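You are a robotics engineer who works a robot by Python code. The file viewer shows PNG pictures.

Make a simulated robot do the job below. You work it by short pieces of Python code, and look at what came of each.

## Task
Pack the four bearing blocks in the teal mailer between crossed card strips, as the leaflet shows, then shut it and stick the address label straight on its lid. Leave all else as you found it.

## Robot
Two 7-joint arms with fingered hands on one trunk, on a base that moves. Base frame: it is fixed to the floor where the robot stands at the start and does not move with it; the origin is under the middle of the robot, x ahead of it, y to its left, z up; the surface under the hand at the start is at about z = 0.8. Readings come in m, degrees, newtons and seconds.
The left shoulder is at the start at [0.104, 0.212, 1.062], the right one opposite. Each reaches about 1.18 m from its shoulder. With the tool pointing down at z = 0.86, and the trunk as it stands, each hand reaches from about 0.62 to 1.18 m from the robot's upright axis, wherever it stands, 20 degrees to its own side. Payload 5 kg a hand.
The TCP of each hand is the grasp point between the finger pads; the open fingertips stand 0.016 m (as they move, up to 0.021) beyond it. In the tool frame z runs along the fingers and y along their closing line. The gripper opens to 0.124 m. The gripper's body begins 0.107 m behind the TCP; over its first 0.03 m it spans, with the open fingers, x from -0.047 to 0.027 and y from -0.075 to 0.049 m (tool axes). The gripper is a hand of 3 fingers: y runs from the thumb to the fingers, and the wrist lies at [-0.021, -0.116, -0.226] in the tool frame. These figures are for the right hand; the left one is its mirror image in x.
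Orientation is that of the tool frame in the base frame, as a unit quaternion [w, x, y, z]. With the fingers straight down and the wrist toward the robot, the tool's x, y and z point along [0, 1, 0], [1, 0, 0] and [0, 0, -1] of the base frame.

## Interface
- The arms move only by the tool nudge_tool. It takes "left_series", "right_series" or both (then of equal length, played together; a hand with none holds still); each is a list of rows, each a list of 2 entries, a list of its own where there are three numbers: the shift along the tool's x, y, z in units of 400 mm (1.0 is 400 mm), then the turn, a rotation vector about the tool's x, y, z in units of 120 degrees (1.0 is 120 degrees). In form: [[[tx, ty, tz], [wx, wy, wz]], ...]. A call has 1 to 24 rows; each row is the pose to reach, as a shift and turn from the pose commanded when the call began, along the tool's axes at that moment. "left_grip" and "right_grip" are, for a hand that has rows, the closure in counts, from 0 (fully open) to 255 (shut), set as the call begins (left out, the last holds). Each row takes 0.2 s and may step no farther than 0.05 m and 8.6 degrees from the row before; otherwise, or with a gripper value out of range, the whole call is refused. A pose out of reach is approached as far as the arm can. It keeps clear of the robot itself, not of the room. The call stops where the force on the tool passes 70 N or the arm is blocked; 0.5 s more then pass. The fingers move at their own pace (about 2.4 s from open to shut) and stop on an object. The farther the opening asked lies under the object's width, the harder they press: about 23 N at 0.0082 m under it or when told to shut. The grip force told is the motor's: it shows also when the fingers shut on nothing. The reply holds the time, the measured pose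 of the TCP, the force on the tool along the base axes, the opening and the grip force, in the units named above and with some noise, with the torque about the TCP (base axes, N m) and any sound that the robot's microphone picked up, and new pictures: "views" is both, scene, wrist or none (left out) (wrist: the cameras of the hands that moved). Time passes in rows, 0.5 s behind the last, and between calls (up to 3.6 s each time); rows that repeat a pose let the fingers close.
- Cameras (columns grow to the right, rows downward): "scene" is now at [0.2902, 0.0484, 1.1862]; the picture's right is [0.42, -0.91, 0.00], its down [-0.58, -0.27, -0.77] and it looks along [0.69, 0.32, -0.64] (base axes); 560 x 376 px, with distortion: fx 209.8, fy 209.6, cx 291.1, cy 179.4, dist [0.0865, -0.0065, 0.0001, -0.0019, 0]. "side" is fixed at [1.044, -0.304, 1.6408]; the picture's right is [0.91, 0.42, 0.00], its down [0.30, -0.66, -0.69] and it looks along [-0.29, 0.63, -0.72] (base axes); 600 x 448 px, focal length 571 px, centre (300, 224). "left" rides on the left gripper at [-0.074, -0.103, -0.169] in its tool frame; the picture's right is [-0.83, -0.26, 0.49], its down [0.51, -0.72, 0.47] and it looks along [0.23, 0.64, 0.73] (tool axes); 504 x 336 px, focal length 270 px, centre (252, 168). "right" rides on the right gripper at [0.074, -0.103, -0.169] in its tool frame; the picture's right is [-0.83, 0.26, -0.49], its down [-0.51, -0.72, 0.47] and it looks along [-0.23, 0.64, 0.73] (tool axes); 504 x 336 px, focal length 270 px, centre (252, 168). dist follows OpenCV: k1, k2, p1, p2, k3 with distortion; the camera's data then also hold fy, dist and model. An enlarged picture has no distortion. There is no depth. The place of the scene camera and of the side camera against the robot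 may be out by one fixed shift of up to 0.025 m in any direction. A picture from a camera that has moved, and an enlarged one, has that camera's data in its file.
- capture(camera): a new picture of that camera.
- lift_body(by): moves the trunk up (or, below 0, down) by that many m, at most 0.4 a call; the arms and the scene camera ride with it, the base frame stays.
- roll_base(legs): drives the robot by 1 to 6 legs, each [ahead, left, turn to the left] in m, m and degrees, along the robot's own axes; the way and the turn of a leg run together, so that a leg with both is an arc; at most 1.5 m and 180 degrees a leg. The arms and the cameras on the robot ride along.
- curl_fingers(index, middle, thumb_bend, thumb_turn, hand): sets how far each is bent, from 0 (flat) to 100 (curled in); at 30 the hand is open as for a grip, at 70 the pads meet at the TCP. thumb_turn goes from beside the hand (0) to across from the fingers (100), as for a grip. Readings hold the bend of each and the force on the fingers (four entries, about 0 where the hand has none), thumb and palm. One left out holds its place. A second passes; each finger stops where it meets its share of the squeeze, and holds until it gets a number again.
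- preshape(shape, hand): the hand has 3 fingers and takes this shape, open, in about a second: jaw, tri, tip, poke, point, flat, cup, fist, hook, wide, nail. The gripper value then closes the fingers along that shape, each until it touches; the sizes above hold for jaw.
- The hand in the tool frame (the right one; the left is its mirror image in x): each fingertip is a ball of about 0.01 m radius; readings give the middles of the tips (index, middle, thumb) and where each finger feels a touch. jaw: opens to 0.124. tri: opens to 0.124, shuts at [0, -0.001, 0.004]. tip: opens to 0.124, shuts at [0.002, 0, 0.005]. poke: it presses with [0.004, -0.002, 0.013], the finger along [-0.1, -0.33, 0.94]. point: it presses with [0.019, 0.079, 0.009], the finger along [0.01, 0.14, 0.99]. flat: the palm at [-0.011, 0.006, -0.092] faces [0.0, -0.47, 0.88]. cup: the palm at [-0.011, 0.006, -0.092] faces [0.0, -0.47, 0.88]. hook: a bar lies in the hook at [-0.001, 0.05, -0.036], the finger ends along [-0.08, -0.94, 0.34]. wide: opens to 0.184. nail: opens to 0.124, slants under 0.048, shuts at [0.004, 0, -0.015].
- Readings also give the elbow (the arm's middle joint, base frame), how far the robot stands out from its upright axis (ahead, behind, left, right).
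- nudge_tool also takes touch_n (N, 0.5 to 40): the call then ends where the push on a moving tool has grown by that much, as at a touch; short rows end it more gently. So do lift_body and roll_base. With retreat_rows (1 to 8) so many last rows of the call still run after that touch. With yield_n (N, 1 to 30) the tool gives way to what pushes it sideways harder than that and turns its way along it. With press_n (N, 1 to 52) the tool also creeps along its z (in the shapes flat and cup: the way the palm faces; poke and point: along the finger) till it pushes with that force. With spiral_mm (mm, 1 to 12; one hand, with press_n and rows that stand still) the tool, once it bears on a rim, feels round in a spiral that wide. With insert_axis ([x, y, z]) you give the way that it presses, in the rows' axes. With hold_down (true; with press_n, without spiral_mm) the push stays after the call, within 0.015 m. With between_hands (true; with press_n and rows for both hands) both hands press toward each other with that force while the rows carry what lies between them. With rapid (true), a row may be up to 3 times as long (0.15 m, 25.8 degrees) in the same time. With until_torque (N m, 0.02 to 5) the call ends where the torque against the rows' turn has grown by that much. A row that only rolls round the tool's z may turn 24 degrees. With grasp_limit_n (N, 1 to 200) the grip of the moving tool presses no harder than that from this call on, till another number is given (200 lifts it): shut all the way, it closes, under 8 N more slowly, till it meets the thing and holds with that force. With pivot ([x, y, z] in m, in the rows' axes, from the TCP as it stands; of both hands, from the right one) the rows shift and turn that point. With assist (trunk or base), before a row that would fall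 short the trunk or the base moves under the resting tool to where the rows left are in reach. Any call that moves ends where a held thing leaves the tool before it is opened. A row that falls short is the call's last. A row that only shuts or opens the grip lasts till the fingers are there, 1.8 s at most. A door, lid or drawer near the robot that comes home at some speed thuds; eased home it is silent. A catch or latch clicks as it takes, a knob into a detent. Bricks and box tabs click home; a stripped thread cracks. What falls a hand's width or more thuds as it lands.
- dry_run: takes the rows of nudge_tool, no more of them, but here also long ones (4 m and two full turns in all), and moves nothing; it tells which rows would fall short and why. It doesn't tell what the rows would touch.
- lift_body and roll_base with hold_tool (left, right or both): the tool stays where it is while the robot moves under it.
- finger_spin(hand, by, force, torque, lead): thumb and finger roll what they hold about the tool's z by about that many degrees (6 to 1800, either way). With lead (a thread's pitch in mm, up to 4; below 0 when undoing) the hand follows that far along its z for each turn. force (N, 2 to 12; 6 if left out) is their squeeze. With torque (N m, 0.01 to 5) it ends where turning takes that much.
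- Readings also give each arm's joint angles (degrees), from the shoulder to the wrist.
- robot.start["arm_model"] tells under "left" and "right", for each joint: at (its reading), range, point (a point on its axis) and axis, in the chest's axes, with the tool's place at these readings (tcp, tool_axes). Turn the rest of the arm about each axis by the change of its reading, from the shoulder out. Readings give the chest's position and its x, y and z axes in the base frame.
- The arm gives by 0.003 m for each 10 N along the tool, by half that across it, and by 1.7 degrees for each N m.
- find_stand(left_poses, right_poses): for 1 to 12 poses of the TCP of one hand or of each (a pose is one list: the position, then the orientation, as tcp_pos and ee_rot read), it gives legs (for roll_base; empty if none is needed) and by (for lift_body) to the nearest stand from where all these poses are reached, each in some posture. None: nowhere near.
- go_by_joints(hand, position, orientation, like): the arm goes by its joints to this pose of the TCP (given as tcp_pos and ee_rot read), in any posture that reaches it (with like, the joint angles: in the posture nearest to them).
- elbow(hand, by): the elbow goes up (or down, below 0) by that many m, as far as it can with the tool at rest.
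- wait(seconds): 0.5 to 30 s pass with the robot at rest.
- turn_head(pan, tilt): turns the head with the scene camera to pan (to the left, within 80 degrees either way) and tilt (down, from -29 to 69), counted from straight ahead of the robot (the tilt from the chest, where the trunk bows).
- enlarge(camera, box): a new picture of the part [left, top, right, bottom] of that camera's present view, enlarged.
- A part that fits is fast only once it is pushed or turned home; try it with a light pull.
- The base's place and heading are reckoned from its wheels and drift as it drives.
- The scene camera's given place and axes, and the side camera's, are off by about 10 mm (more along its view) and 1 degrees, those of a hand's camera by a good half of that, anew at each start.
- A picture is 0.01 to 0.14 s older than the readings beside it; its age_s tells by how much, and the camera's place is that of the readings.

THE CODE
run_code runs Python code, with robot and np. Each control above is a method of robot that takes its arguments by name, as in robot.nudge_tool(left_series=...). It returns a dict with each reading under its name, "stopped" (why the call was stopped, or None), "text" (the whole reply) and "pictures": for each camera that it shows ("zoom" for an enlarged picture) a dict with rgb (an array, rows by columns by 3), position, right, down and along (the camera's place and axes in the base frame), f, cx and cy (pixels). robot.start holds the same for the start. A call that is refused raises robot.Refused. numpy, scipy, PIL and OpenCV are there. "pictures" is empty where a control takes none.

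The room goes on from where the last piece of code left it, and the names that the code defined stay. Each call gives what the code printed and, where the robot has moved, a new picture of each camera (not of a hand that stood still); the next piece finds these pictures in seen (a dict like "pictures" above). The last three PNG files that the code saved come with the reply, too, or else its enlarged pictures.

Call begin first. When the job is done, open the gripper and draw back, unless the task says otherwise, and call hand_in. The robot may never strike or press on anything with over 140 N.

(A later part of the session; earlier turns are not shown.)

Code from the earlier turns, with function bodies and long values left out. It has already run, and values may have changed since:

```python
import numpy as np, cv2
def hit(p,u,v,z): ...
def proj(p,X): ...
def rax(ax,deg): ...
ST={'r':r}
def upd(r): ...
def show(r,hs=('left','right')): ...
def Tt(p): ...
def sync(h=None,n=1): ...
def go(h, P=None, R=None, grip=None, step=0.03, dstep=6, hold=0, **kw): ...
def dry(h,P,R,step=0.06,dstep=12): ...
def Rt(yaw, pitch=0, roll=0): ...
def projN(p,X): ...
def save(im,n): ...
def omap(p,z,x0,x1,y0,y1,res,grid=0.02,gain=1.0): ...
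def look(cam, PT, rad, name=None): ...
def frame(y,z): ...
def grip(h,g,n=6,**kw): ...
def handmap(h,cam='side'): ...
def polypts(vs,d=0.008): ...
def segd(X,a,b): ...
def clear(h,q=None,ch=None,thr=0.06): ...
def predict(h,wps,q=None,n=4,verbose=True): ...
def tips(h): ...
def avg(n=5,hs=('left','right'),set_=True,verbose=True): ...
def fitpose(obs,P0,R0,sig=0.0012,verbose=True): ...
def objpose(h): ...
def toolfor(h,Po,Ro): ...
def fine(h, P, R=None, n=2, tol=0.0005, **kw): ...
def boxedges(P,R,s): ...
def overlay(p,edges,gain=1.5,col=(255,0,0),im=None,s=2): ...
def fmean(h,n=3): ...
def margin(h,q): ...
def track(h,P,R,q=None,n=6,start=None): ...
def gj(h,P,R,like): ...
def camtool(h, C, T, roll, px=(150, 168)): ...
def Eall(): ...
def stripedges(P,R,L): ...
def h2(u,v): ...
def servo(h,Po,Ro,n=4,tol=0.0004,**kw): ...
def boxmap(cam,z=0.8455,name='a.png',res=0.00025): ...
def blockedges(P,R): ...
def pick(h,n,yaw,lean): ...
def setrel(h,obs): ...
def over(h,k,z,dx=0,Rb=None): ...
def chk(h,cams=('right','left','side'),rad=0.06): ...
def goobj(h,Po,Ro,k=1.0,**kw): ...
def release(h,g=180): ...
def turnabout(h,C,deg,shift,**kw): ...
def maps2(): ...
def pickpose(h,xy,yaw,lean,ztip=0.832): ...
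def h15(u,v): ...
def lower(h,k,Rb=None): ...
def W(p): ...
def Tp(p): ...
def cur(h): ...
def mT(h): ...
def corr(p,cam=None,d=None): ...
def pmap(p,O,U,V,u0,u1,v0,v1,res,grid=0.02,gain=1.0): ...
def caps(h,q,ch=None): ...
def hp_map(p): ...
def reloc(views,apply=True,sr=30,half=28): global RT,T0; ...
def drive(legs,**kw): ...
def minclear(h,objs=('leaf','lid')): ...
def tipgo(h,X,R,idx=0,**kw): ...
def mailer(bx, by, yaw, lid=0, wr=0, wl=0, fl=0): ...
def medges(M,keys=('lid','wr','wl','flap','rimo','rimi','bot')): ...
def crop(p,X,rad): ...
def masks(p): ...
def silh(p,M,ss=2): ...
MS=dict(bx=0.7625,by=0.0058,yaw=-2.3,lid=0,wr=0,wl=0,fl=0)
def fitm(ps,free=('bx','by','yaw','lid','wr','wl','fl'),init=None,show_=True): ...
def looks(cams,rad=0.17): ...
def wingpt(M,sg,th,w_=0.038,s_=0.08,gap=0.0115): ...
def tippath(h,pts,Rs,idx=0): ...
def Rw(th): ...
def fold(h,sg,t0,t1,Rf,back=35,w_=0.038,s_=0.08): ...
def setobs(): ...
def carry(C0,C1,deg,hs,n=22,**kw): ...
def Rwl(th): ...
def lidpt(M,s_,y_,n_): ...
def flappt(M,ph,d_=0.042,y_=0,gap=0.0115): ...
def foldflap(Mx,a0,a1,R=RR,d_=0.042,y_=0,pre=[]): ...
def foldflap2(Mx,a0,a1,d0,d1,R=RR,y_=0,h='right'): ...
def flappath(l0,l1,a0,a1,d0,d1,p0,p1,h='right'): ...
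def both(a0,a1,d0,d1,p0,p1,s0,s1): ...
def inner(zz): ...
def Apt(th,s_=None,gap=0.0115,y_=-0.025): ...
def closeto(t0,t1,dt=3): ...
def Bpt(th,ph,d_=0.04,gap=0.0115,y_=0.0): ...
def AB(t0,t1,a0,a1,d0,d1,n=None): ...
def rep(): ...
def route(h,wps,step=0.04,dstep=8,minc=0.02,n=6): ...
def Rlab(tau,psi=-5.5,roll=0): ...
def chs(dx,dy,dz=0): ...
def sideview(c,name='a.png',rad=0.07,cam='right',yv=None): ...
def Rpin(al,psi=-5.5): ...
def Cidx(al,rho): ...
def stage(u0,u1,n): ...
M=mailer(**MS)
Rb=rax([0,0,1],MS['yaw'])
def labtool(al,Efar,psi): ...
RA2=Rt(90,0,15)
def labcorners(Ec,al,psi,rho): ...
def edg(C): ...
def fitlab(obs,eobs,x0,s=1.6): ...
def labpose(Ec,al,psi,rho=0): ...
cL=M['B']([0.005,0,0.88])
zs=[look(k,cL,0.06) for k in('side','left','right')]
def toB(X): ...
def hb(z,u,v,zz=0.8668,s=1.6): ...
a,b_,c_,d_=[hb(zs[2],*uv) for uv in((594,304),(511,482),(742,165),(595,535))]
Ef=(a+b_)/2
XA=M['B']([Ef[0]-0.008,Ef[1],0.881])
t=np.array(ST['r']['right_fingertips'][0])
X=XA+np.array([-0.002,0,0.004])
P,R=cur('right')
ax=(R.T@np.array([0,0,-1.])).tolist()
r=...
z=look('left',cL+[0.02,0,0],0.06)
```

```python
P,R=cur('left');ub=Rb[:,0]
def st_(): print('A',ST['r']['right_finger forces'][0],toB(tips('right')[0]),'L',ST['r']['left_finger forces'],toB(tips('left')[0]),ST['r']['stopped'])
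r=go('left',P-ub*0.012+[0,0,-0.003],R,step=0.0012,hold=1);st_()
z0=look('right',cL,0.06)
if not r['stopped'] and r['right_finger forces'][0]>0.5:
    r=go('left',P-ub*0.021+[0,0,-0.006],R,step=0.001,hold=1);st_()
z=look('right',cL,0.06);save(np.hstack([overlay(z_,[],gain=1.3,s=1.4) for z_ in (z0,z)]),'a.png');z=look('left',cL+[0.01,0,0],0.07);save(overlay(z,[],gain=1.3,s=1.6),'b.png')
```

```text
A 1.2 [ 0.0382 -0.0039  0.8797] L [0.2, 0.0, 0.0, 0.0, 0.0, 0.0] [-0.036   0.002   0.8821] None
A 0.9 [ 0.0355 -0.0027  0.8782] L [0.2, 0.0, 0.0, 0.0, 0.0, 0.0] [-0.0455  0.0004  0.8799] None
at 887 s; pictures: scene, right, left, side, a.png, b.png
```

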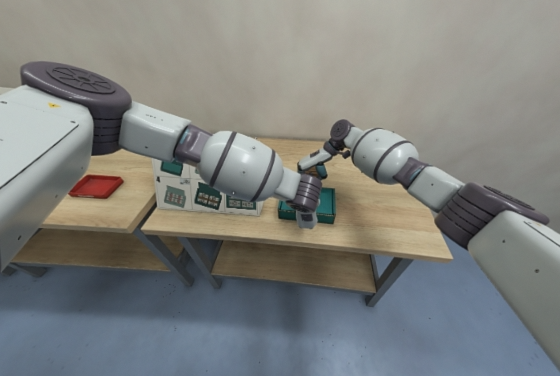

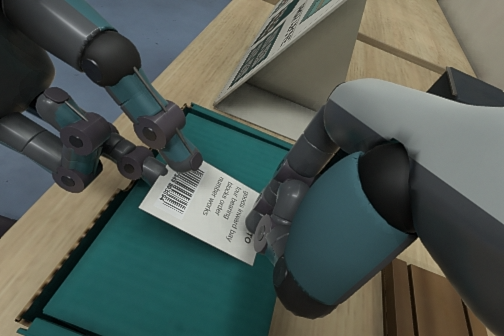

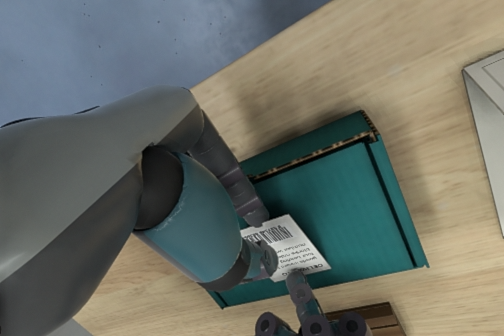

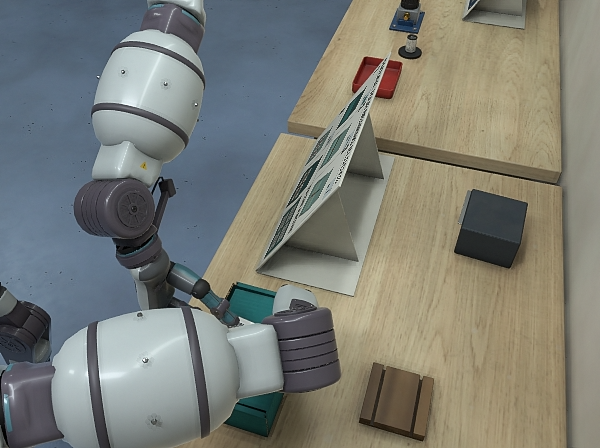

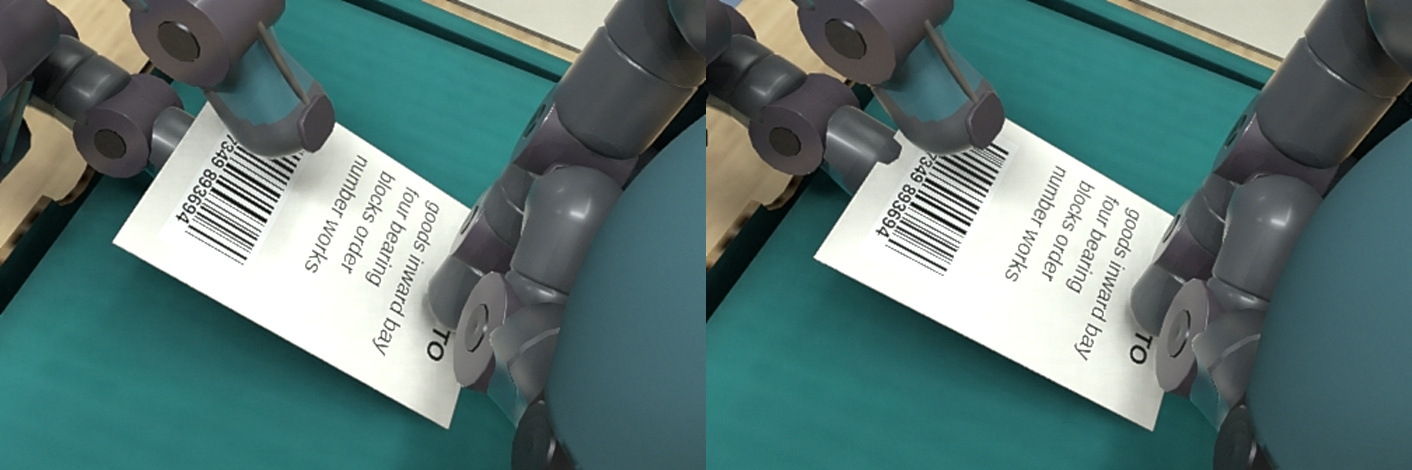

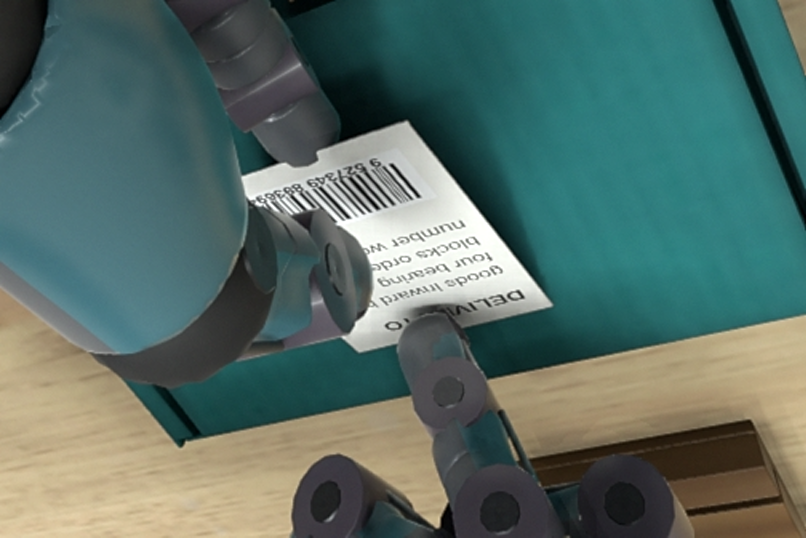

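```python
r=go('left',P-ub*0.029+[0,0,-0.0065],R,step=0.0006,hold=1);st_()
r=go('left',P-ub*0.042+[0,0,-0.005],R,step=0.0015,hold=2);st_();show(r)
z=look('right',cL-[0,0,0.01],0.07);save(overlay(z,[],gain=1.3,s=1.6),'a.png');z2=look('left',cL+[0.0,0,-0.01],0.08);save(overlay(z2,[],gain=1.3,s=1.6),'b.png')
save(np.hstack([pmap(z_,M['B']([0,0,0.8657]),Rb[:,1],Rb[:,0],0.07,-0.07,0.08,-0.08,0.00025,0.01,1.2) for z_ in (z,z2)]),'c.png')
```

```text
A 1.3 [ 0.0371 -0.0064  0.8769] L [0.0, 0.0, 0.1, 0.0, 0.0, 0.1] [-0.0539  0.0016  0.8795] None
A 1.8 [ 0.0345 -0.005   0.8769] L [0.0, 0.1, 0.0, 0.0, 0.0, 0.0] [-0.0673  0.0023  0.8793] None
stopped: None t 892.9
left pos [0.6984, 0.098, 0.8888] F [0.7, -0.1, -0.3] T [0.01, 0.02, 0.03] w 0.0188 gf 0.1 ff [0.0, 0.1, 0.0, 0.0, 0.0, 0.0] q [98.0, 26.0, -121.0, 112.0, 45.0, -57.0, -69.0] elb [0.4804, 0.4666, 1.3201]
right pos [0.807, 0.1057, 0.8798] F [-0.2, -1.1, 2.2] T [0.02, 0.0, 0.0] w 0.0 gf 0.1 ff [1.8, 0.1, 0.0, 0.0, 0.1, 0.0] q [72.0, 19.0, -68.0, 56.0, 100.0, -76.0, -58.0] elb [0.5532, -0.2614, 1.1509]
  | right_touch: [[-0.0039, 0.0023, 0.0134], -, -]
at 893 s; pictures: scene, left, side, a.png, b.png, c.png
```

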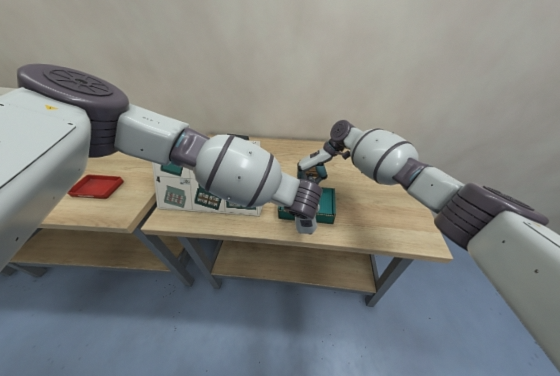

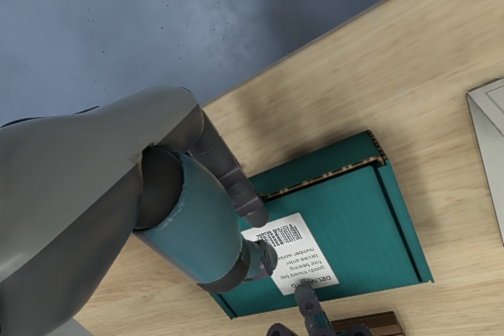

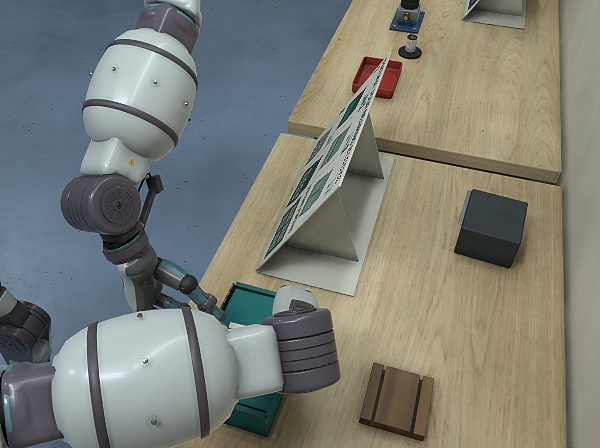

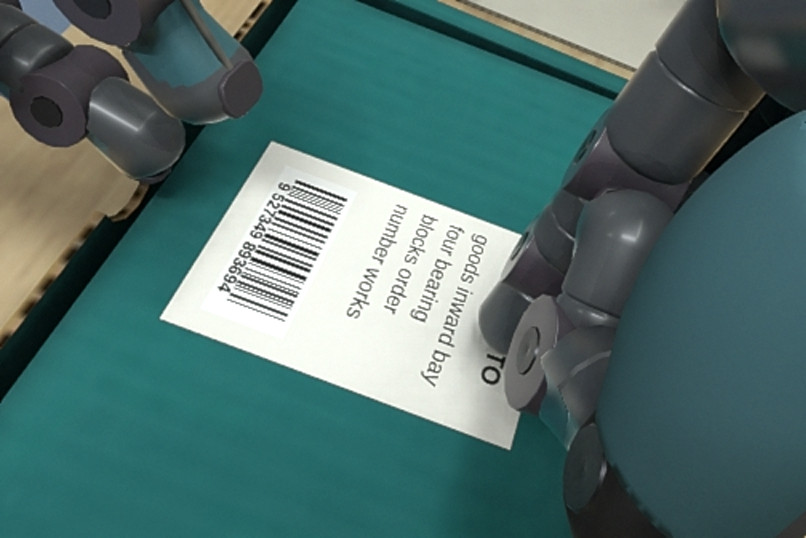

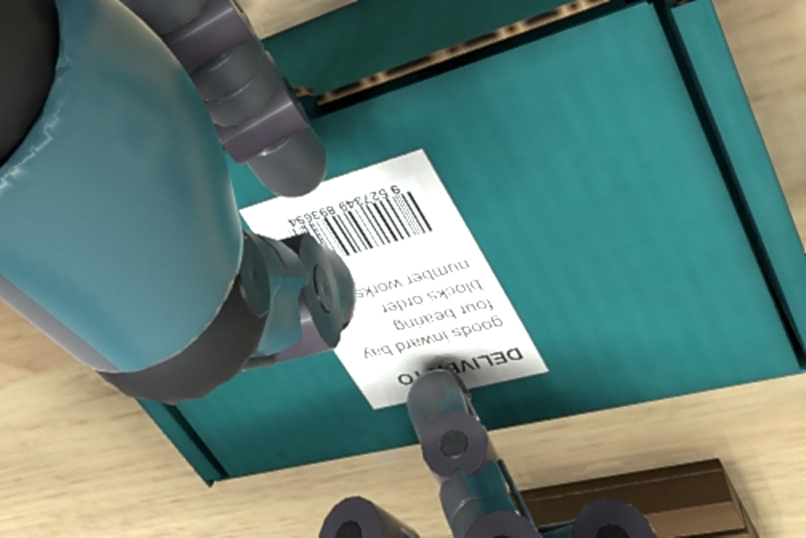

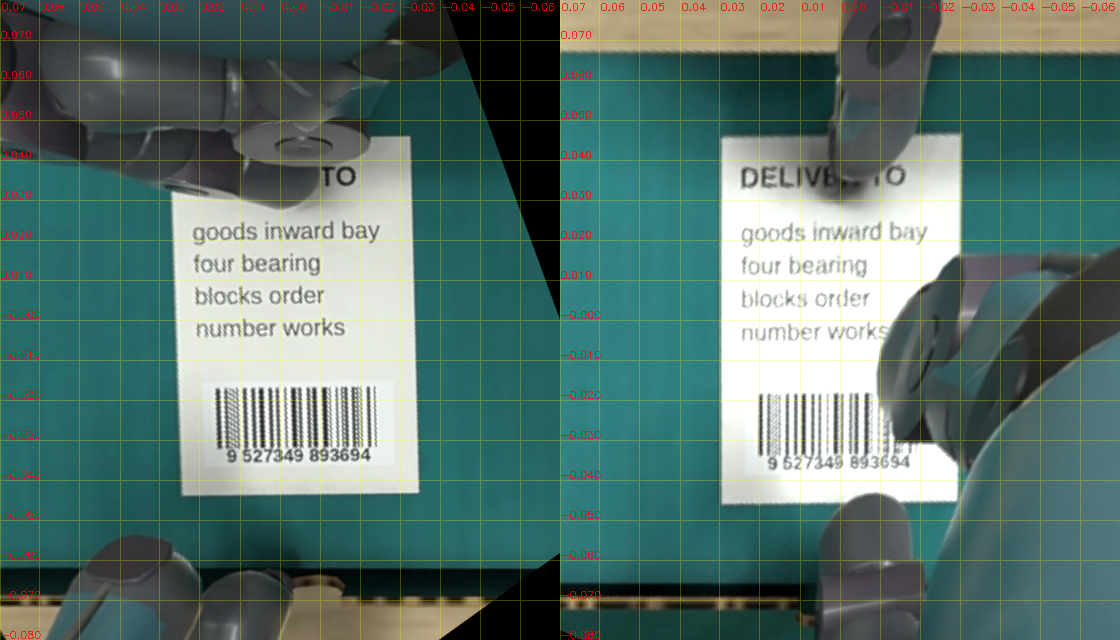

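```python
Pl,Rl=cur('left')
r=go('left',Pl-ub*0.015+[0,0,0.01],Rl,step=0.01)
r=route('left',[(np.array([0.70,0.07,0.98]),Rl),(np.array([0.70,0.13,1.05]),Rl)],step=0.03)
sync('right')
def press(F=10,n=5):
    P,R=cur('right');ax=(R.T@np.array([0,0,-1.])).tolist()
    r=upd(robot.nudge_tool(right_series=[[[0,0,0],[0,0,0]]]*n,press_n=F,insert_axis=ax));sync('right')
    print('pressed',toB(tips('right')[0]),r['right_finger forces'][0],Tt(r['right_force']).round(1),r['stopped'],[l for l in r['text'].split('\n') if 'sound' in l]);return r
r=press(10,8)
def lidz(x): return 0.8769-(0.035-x)*0.028
def dab(x,y,F=10,R=RA2):
    X=M['B']([x,y,lidz(x)])
    t=tips('right')[0];r=tipgo('right',np.array([t[0],t[1],lidz(x)+0.008]),cur('right')[1],step=0.006)
    r=tipgo('right',X+[0,0,0.005],R,step=0.02);r=tipgo('right',X-[0,0,0.0005],R,step=0.003)
    return press(F,7)
r=dab(0.0,-0.003)
t=tips('right')[0];r=tipgo('right',t+[0,0,0.01],RA2,step=0.005);r=tipgo('right',t+[0.06,-0.04,0.06],RA2,hold=1)
z=look('right',cL-[0,0,0.015],0.09)
save(pmap(z,M['B']([0,0,0.8657]),Rb[:,1],Rb[:,0],0.12,-0.12,0.08,-0.08,0.00025,0.01,1.2),'c.png')
```

```text
left [ 107.   36. -121.  122.   52.  -57.  -74.] [0.5  0.47 1.39] []
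left [ 116.   45. -122.  126.   60.  -56.  -83.] [0.45 0.53 1.43] []
pressed [ 0.0364 -0.009   0.8762] 6.0 [0.3 2.9 5.8] None []
pressed [-0.0003 -0.0024  0.8749] 9.3 [-2.2  0.4  9.7] None []
at 906 s; pictures: scene, right, left, side, c.png
```

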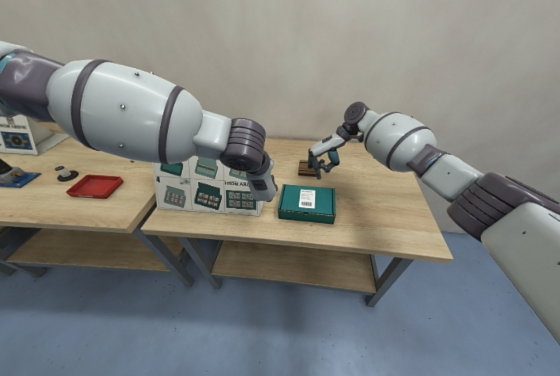

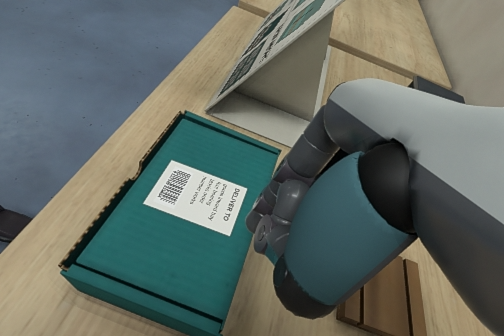

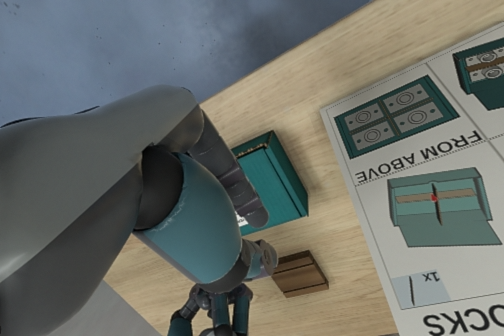

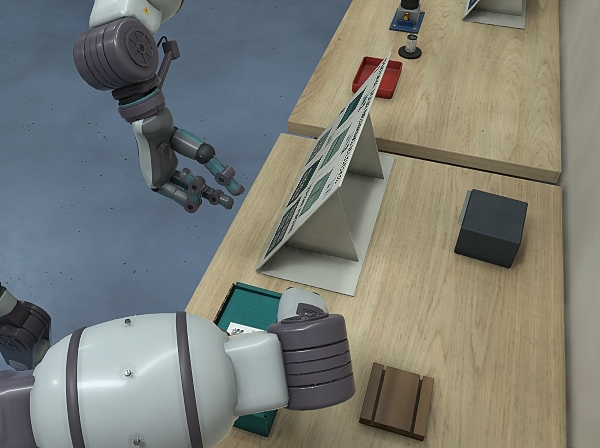

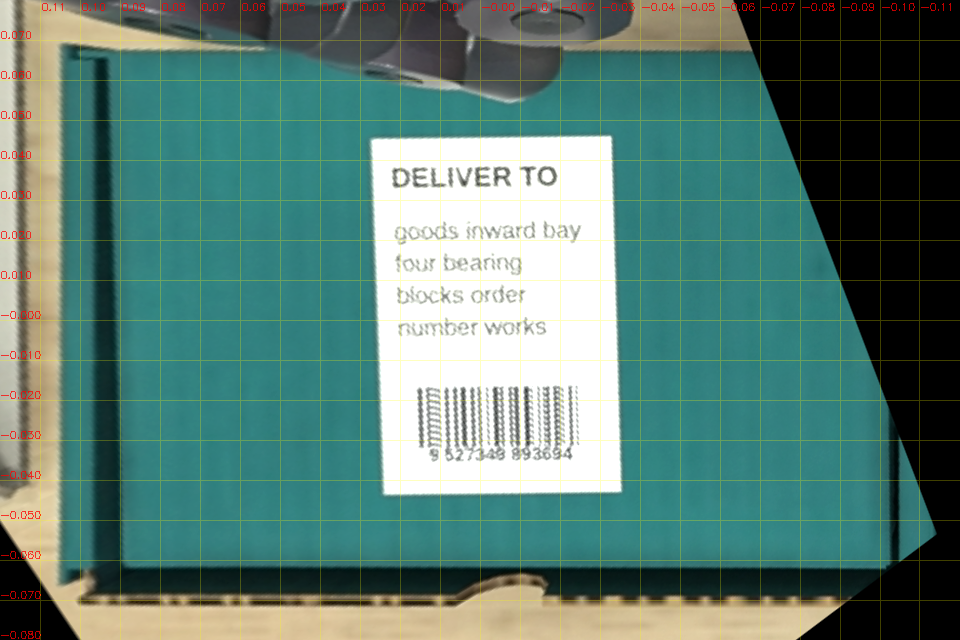

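```python
r=tipgo('right',M['B']([0.03,-0.022,0.89]),RA2,step=0.02)
for x_,y_ in ((0.036,-0.023),(0.001,-0.024),(-0.034,-0.025),(-0.034,-0.003),(-0.034,0.017),(0.001,0.018),(0.036,0.019),(0.018,-0.002),(-0.017,-0.003)):
    r=dab(x_,y_,10)
    if r['stopped']:break
t=tips('right')[0];r=tipgo('right',t+[0,0,0.01],RA2,step=0.005);r=tipgo('right',M['B']([0.065,-0.04,0.935]),RA2,hold=1)
z=look('right',cL-[0,0,0.015],0.09)
im0=pmap(z,M['B']([0,0,0.8657]),Rb[:,1],Rb[:,0],0.12,-0.12,0.08,-0.08,0.00025,0.01,1.2);save(im0,'c.png')
```

```text
pressed [ 0.0362 -0.0241  0.8752] 9.1 [-1.5  0.3  9.5] None []
pressed [-0.0004 -0.0251  0.874 ] 9.1 [-3.  -0.1  9.2] None []
pressed [-0.0351 -0.0274  0.8725] 11.2 [-1.8 -0.3 11.7] None []
pressed [-0.0345 -0.0042  0.8723] 10.7 [-1.4  1.1 11.1] None []
pressed [-0.034   0.019   0.8752] 9.9 [-1.5  2.3  9.9] None []
pressed [0.0013 0.016  0.876 ] 8.1 [0.8 1.6 8.5] None []
pressed [0.0361 0.0155 0.8753] 10.4 [-0.6 -1.3 11.2] None []
pressed [ 0.0182 -0.0041  0.8753] 8.2 [-1.4 -3.   7.2] None []
pressed [-0.0151 -0.0033  0.875 ] 10.0 [-1.8 -1.2 10.9] None []
at 949 s; pictures: scene, right, side, c.png
```

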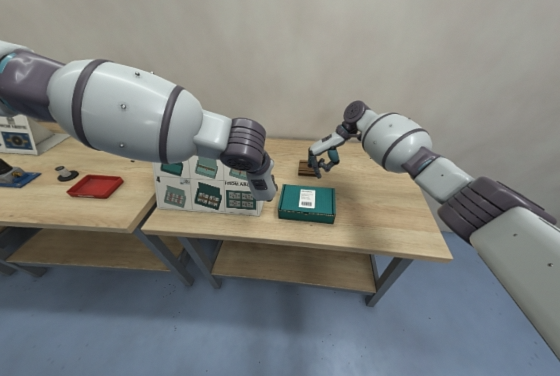

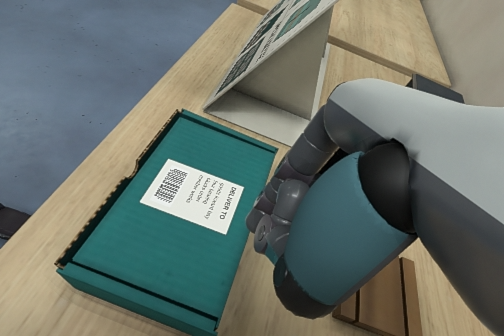

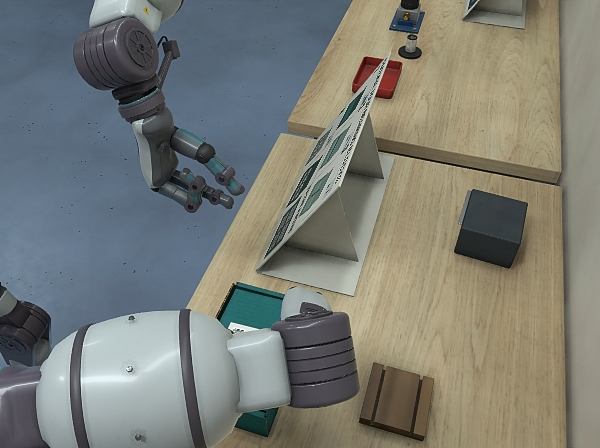

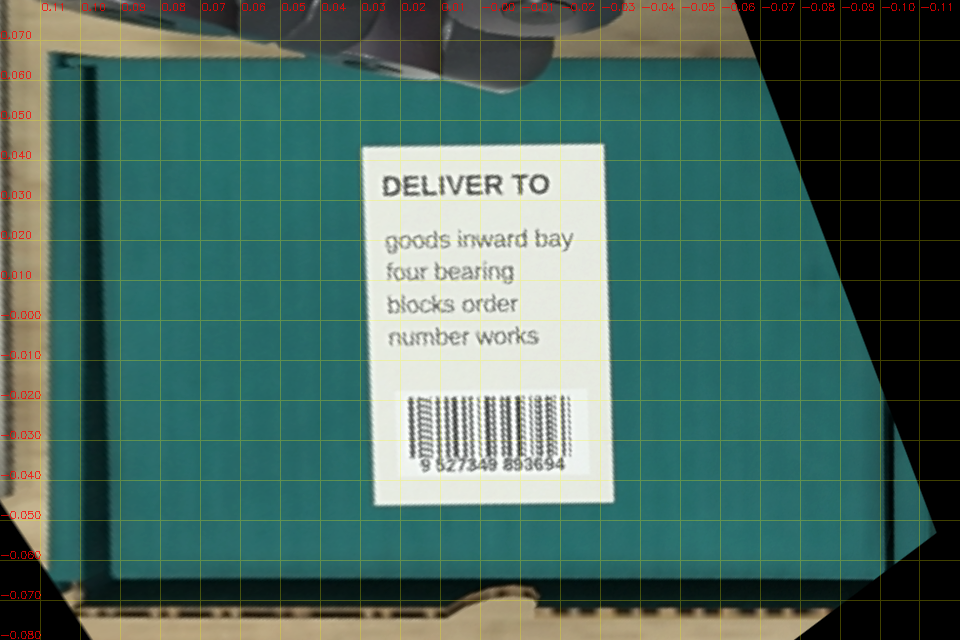

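```python
r=tipgo('right',M['B']([0.004,-0.003,0.885]),RA2,step=0.02);r=tipgo('right',M['B']([0.004,-0.003,0.8765]),RA2,step=0.002)
r=press(2.5,6)
P,R=cur('right');ax=(R.T@np.array([0,0,-1.])).tolist()
r=go('right',P-ub*0.009,R,step=0.001,press_n=2.5,insert_axis=ax);print(toB(tips('right')[0]),r['right_finger forces'][0],Tt(r['right_force']).round(1))
t=tips('right')[0];r=tipgo('right',t+[0,0,0.01],RA2,step=0.005);r=tipgo('right',M['B']([0.065,-0.04,0.935]),RA2,hold=1)
z=look('right',cL-[0,0,0.015],0.09)
im1=pmap(z,M['B']([0,0,0.8657]),Rb[:,1],Rb[:,0],0.12,-0.12,0.08,-0.08,0.00025,0.01,1.2);save(im1,'c.png')
```

```text
pressed [ 0.0035 -0.0052  0.8762] 2.8 [ 0.8 -1.4  3.2] None []
[-0.007  -0.0045  0.877 ] 0.8 [ 0.2 -0.8  1.3]
at 958 s; pictures: scene, side, c.png
```

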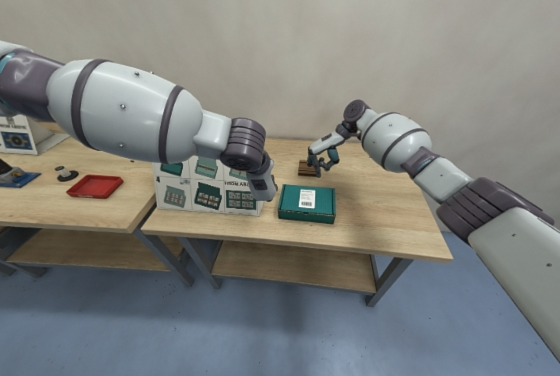

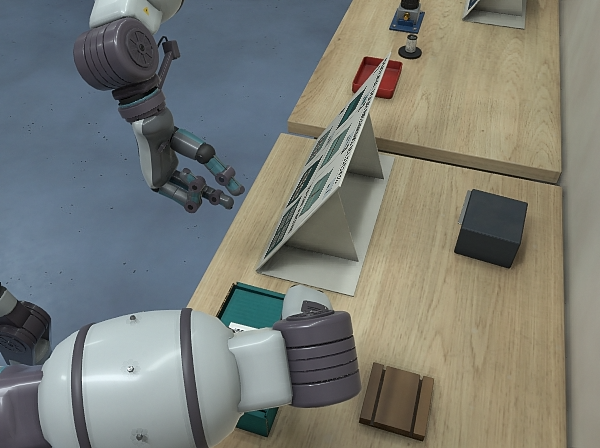

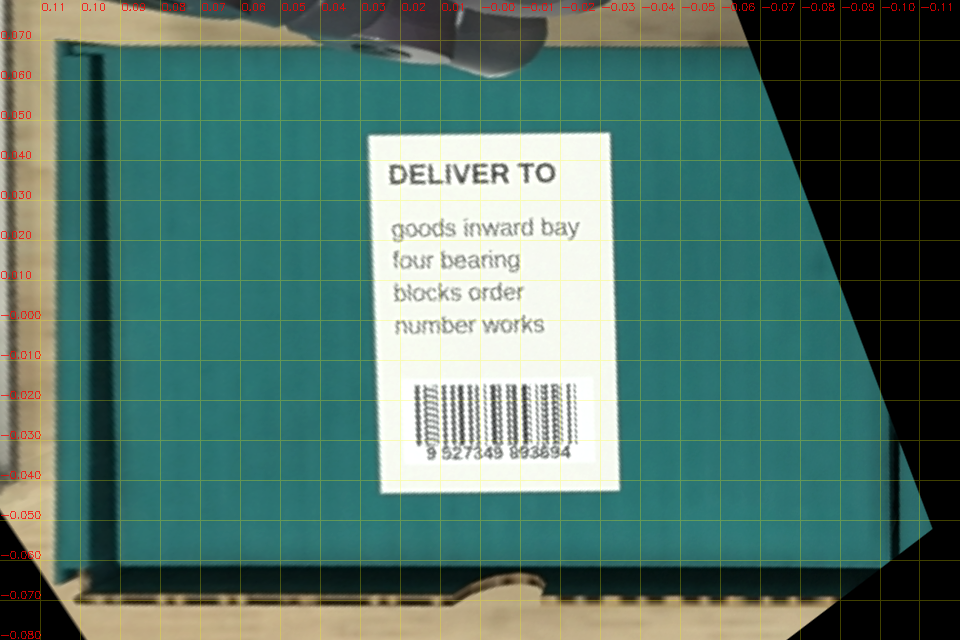

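```python
r=route('right',[(np.array([0.82,-0.17,0.97]),Rt(90,-20,0)),(np.array([0.785,-0.19,0.875]),Rt(90,-45,0))])
z=look('right',M['B']([-0.03,-0.11,0.84]),0.06)
save(pmap(z,M['B']([0,-0.11,0]),Rb[:,0],(0,0,1),-0.09,0.03,0.885,0.795,0.000125,0.01,2.2),'a.png')
z2=look('side',M['B']([0,0,0.865]),0.125)
save(pmap(z2,M['B']([0,0,0.865]),Rb[:,1],Rb[:,0],0.125,-0.125,0.085,-0.085,0.00025,0.01,1.3),'b.png')
z3=look('side',M['B']([-0.06,-0.10,0.85]),0.04);save(overlay(z3,[],gain=1.8,s=1.5),'c.png')
```

```text
right [ 60.  37. -43.  72. 108. -77. -74.] [ 0.42 -0.48  1.12] []
right [ 48.  31. -32.  55. 126. -85. -99.] [ 0.37 -0.45  1.04] []
at 962 s; pictures: scene, right, side, a.png, b.png, c.png
```

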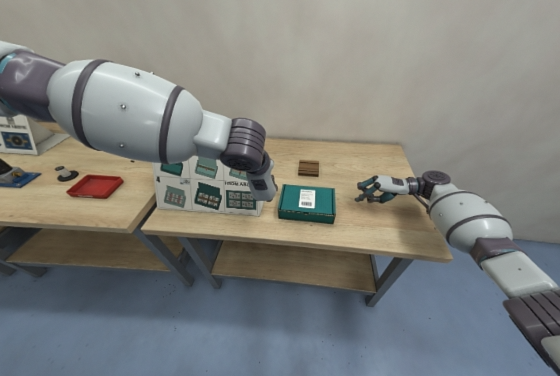

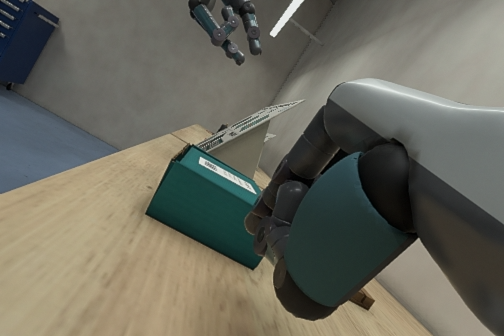

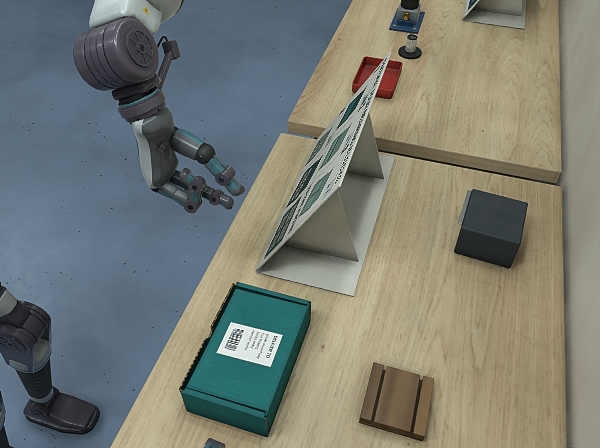

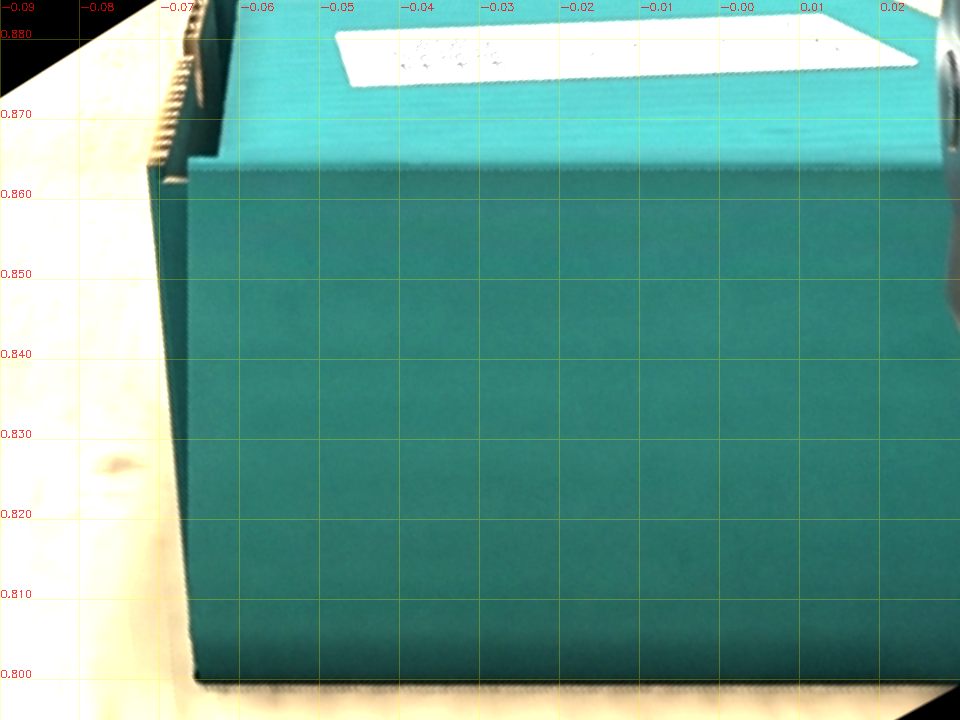

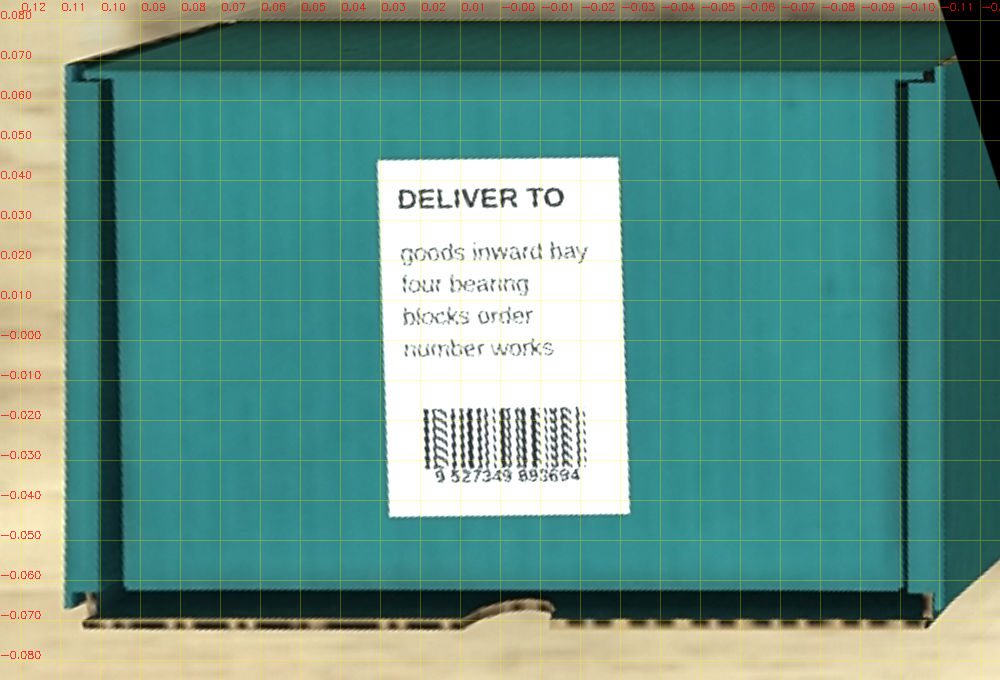

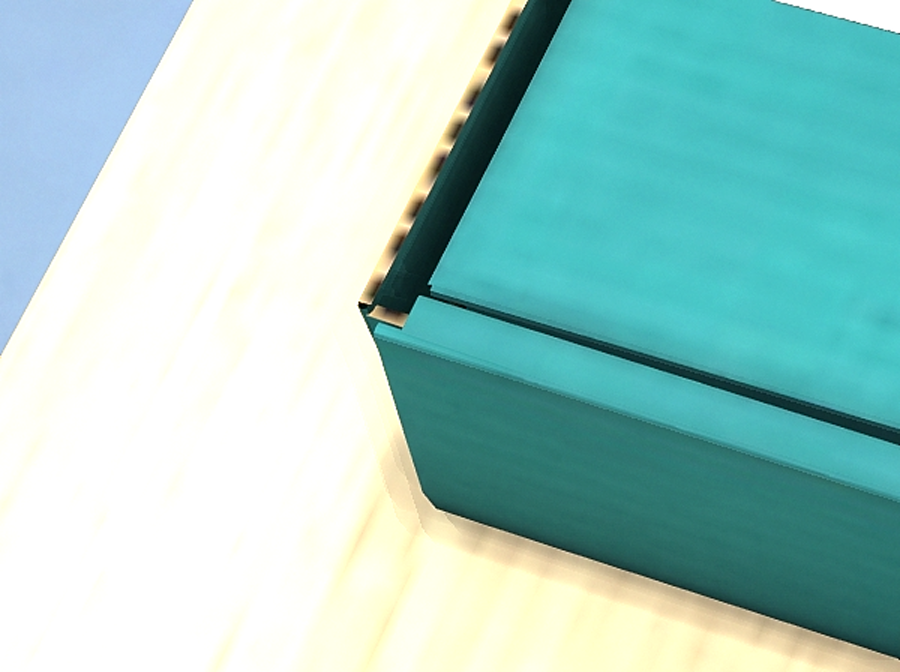

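```python
r=upd(robot.curl_fingers(thumb_bend=42,hand='left'));r=upd(robot.wait(seconds=1.5));print(r['left_fingertips'])
r=route('right',[(np.array([0.82,-0.15,0.96]),Rt(90,-15,5)),(M['B']([0.0,-0.05,0.92]),RA2)])
r=tipgo('right',M['B']([-0.01,-0.05,0.885]),RA2,step=0.015);r=tipgo('right',M['B']([-0.01,-0.05,0.8757]),RA2,step=0.003)
t=np.array(ST['r']['left_fingertips'][0]);XW=M['B']([-0.088,0.03,0.853])
wps=[(XW+[-0.01,0.01,0.08]-Rl@t,Rl),(XW-Rl@t,Rl)];predict('left',wps)
r=route('left',wps,step=0.025,minc=0.01);print(toB(tips('left')[0]),toB(tips('left')[2]),r['left_finger forces'])
P,R=cur('right');ax=(R.T@np.array([0,0,-1.])).tolist()
r=upd(robot.nudge_tool(right_series=[[[0,0,0],[0,0,0]]]*5,press_n=6,hold_down=True,insert_axis=ax));print(r['right_finger forces'])
for i in range(8):
    P,R=cur('left');r=go('left',P+ub*0.002,R,step=0.001,hold=1);print(toB(tips('left')[0]),r['left_finger forces'][0],r['right_finger forces'][0])
    if r['left_finger forces'][0]>4.0 or toB(tips('left')[0])[0]>-0.0745:break
z=look('right',M['B']([-0.06,0.0,0.86]),0.07);save(overlay(z,[],gain=1.6,s=1.6),'a.png')
```

```text
[[-0.0044, 0.007, 0.0056], [0.0129, -0.0041, -0.0672], [0.0063, -0.0554, 0.0045]]
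right [ 63.  34. -47.  68. 105. -80. -70.] [ 0.44 -0.46  1.13] []
right [ 66.  26. -58.  71.  95. -82. -51.] [ 0.48 -0.39  1.13] []
[0.674 0.046 0.943] err 0.000 0.0 [ 103.   33. -121.  122.   46.  -59.  -69.] elb [0.52 0.45 1.36] []
[0.684 0.036 0.863] err 0.000 0.0 [  96.   30. -123.  115.   39.  -56.  -67.] elb [0.53 0.43 1.3 ] []
left [ 103.   33. -122.  122.   46.  -59.  -68.] [0.52 0.45 1.36] []
left [  96.   30. -123.  114.   40.  -56.  -67.] [0.53 0.42 1.3 ] []
[-0.0876  0.0298  0.8519] [-0.0575  0.0314  0.9075] [0.0, 0.0, 0.0, 0.1, 0.1, 0.0]
[7.4, 0.0, 0.1, 0.0, 0.0, 0.0]
[-0.0847  0.0302  0.8527] 0.0 6.4
[-0.0848  0.0311  0.8527] 0.0 6.4
[-0.0821  0.0293  0.8532] 0.1 5.4
[-0.08    0.0292  0.853 ] 0.1 7.3
[-0.0771  0.0297  0.8511] 2.9 5.8
[-0.0766  0.0296  0.8507] 3.9 4.3
[-0.0763  0.0303  0.8507] 5.2 5.2
at 981 s; pictures: scene, right, left, side, a.png
```

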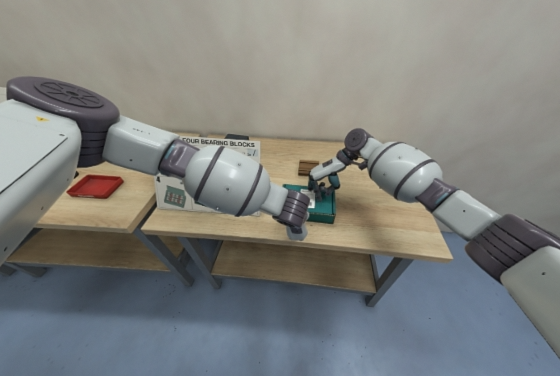

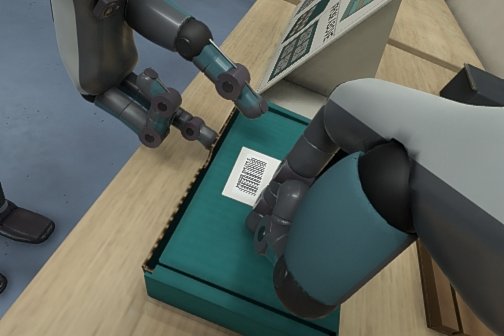

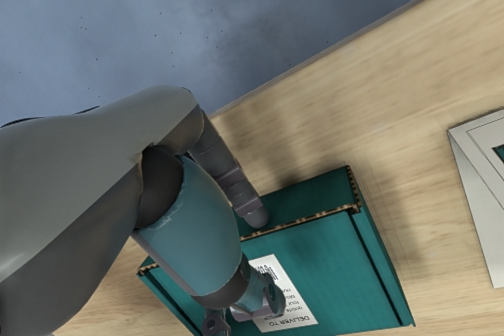

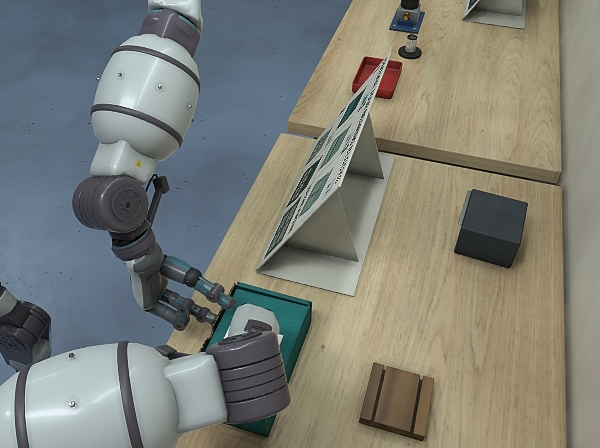

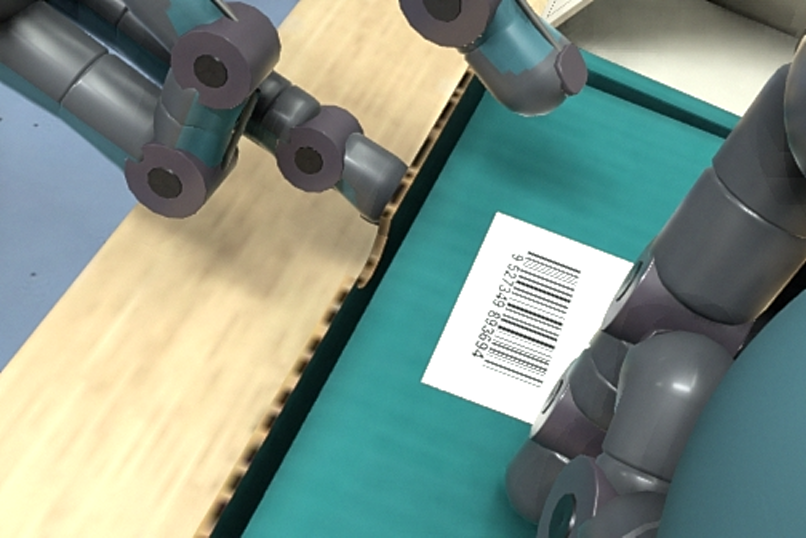

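```python
P,R=cur('left');r=go('left',P-ub*0.012,R,step=0.002);r=go('left',P-ub*0.025+[0,0.01,0.03],R,step=0.015)
sync('right');t=tips('right')[0];r=tipgo('right',t+[0,0,0.01],RA2,step=0.003);r=tipgo('right',t+[0.01,-0.02,0.06],RA2)
r=route('left',[(np.array([0.68,0.07,0.98]),Rl),(np.array([0.70,0.13,1.05]),Rl)],step=0.03)
r=route('right',[(np.array([0.82,-0.17,0.97]),Rt(90,-20,0)),(np.array([0.785,-0.19,0.875]),Rt(90,-45,0))])
z=look('right',M['B']([-0.03,-0.11,0.84]),0.06)
save(pmap(z,M['B']([0,-0.11,0]),Rb[:,0],(0,0,1),-0.09,0.03,0.885,0.795,0.000125,0.01,2.2),'a.png')
z2=look('side',M['B']([0,0,0.865]),0.125)
save(pmap(z2,M['B']([0,0,0.865]),Rb[:,1],Rb[:,0],0.125,-0.125,0.085,-0.085,0.00025,0.01,1.3),'b.png')
```

```text
left [ 108.   36. -122.  124.   50.  -58.  -72.] [0.5  0.47 1.39] []
left [ 116.   45. -122.  126.   60.  -56.  -83.] [0.45 0.53 1.44] []
right [ 59.  37. -43.  72. 107. -76. -74.] [ 0.41 -0.48  1.12] []
right [ 48.  32. -33.  56. 127. -83. -99.] [ 0.37 -0.45  1.05] []
at 992 s; pictures: scene, right, left, side, a.png, b.png
```

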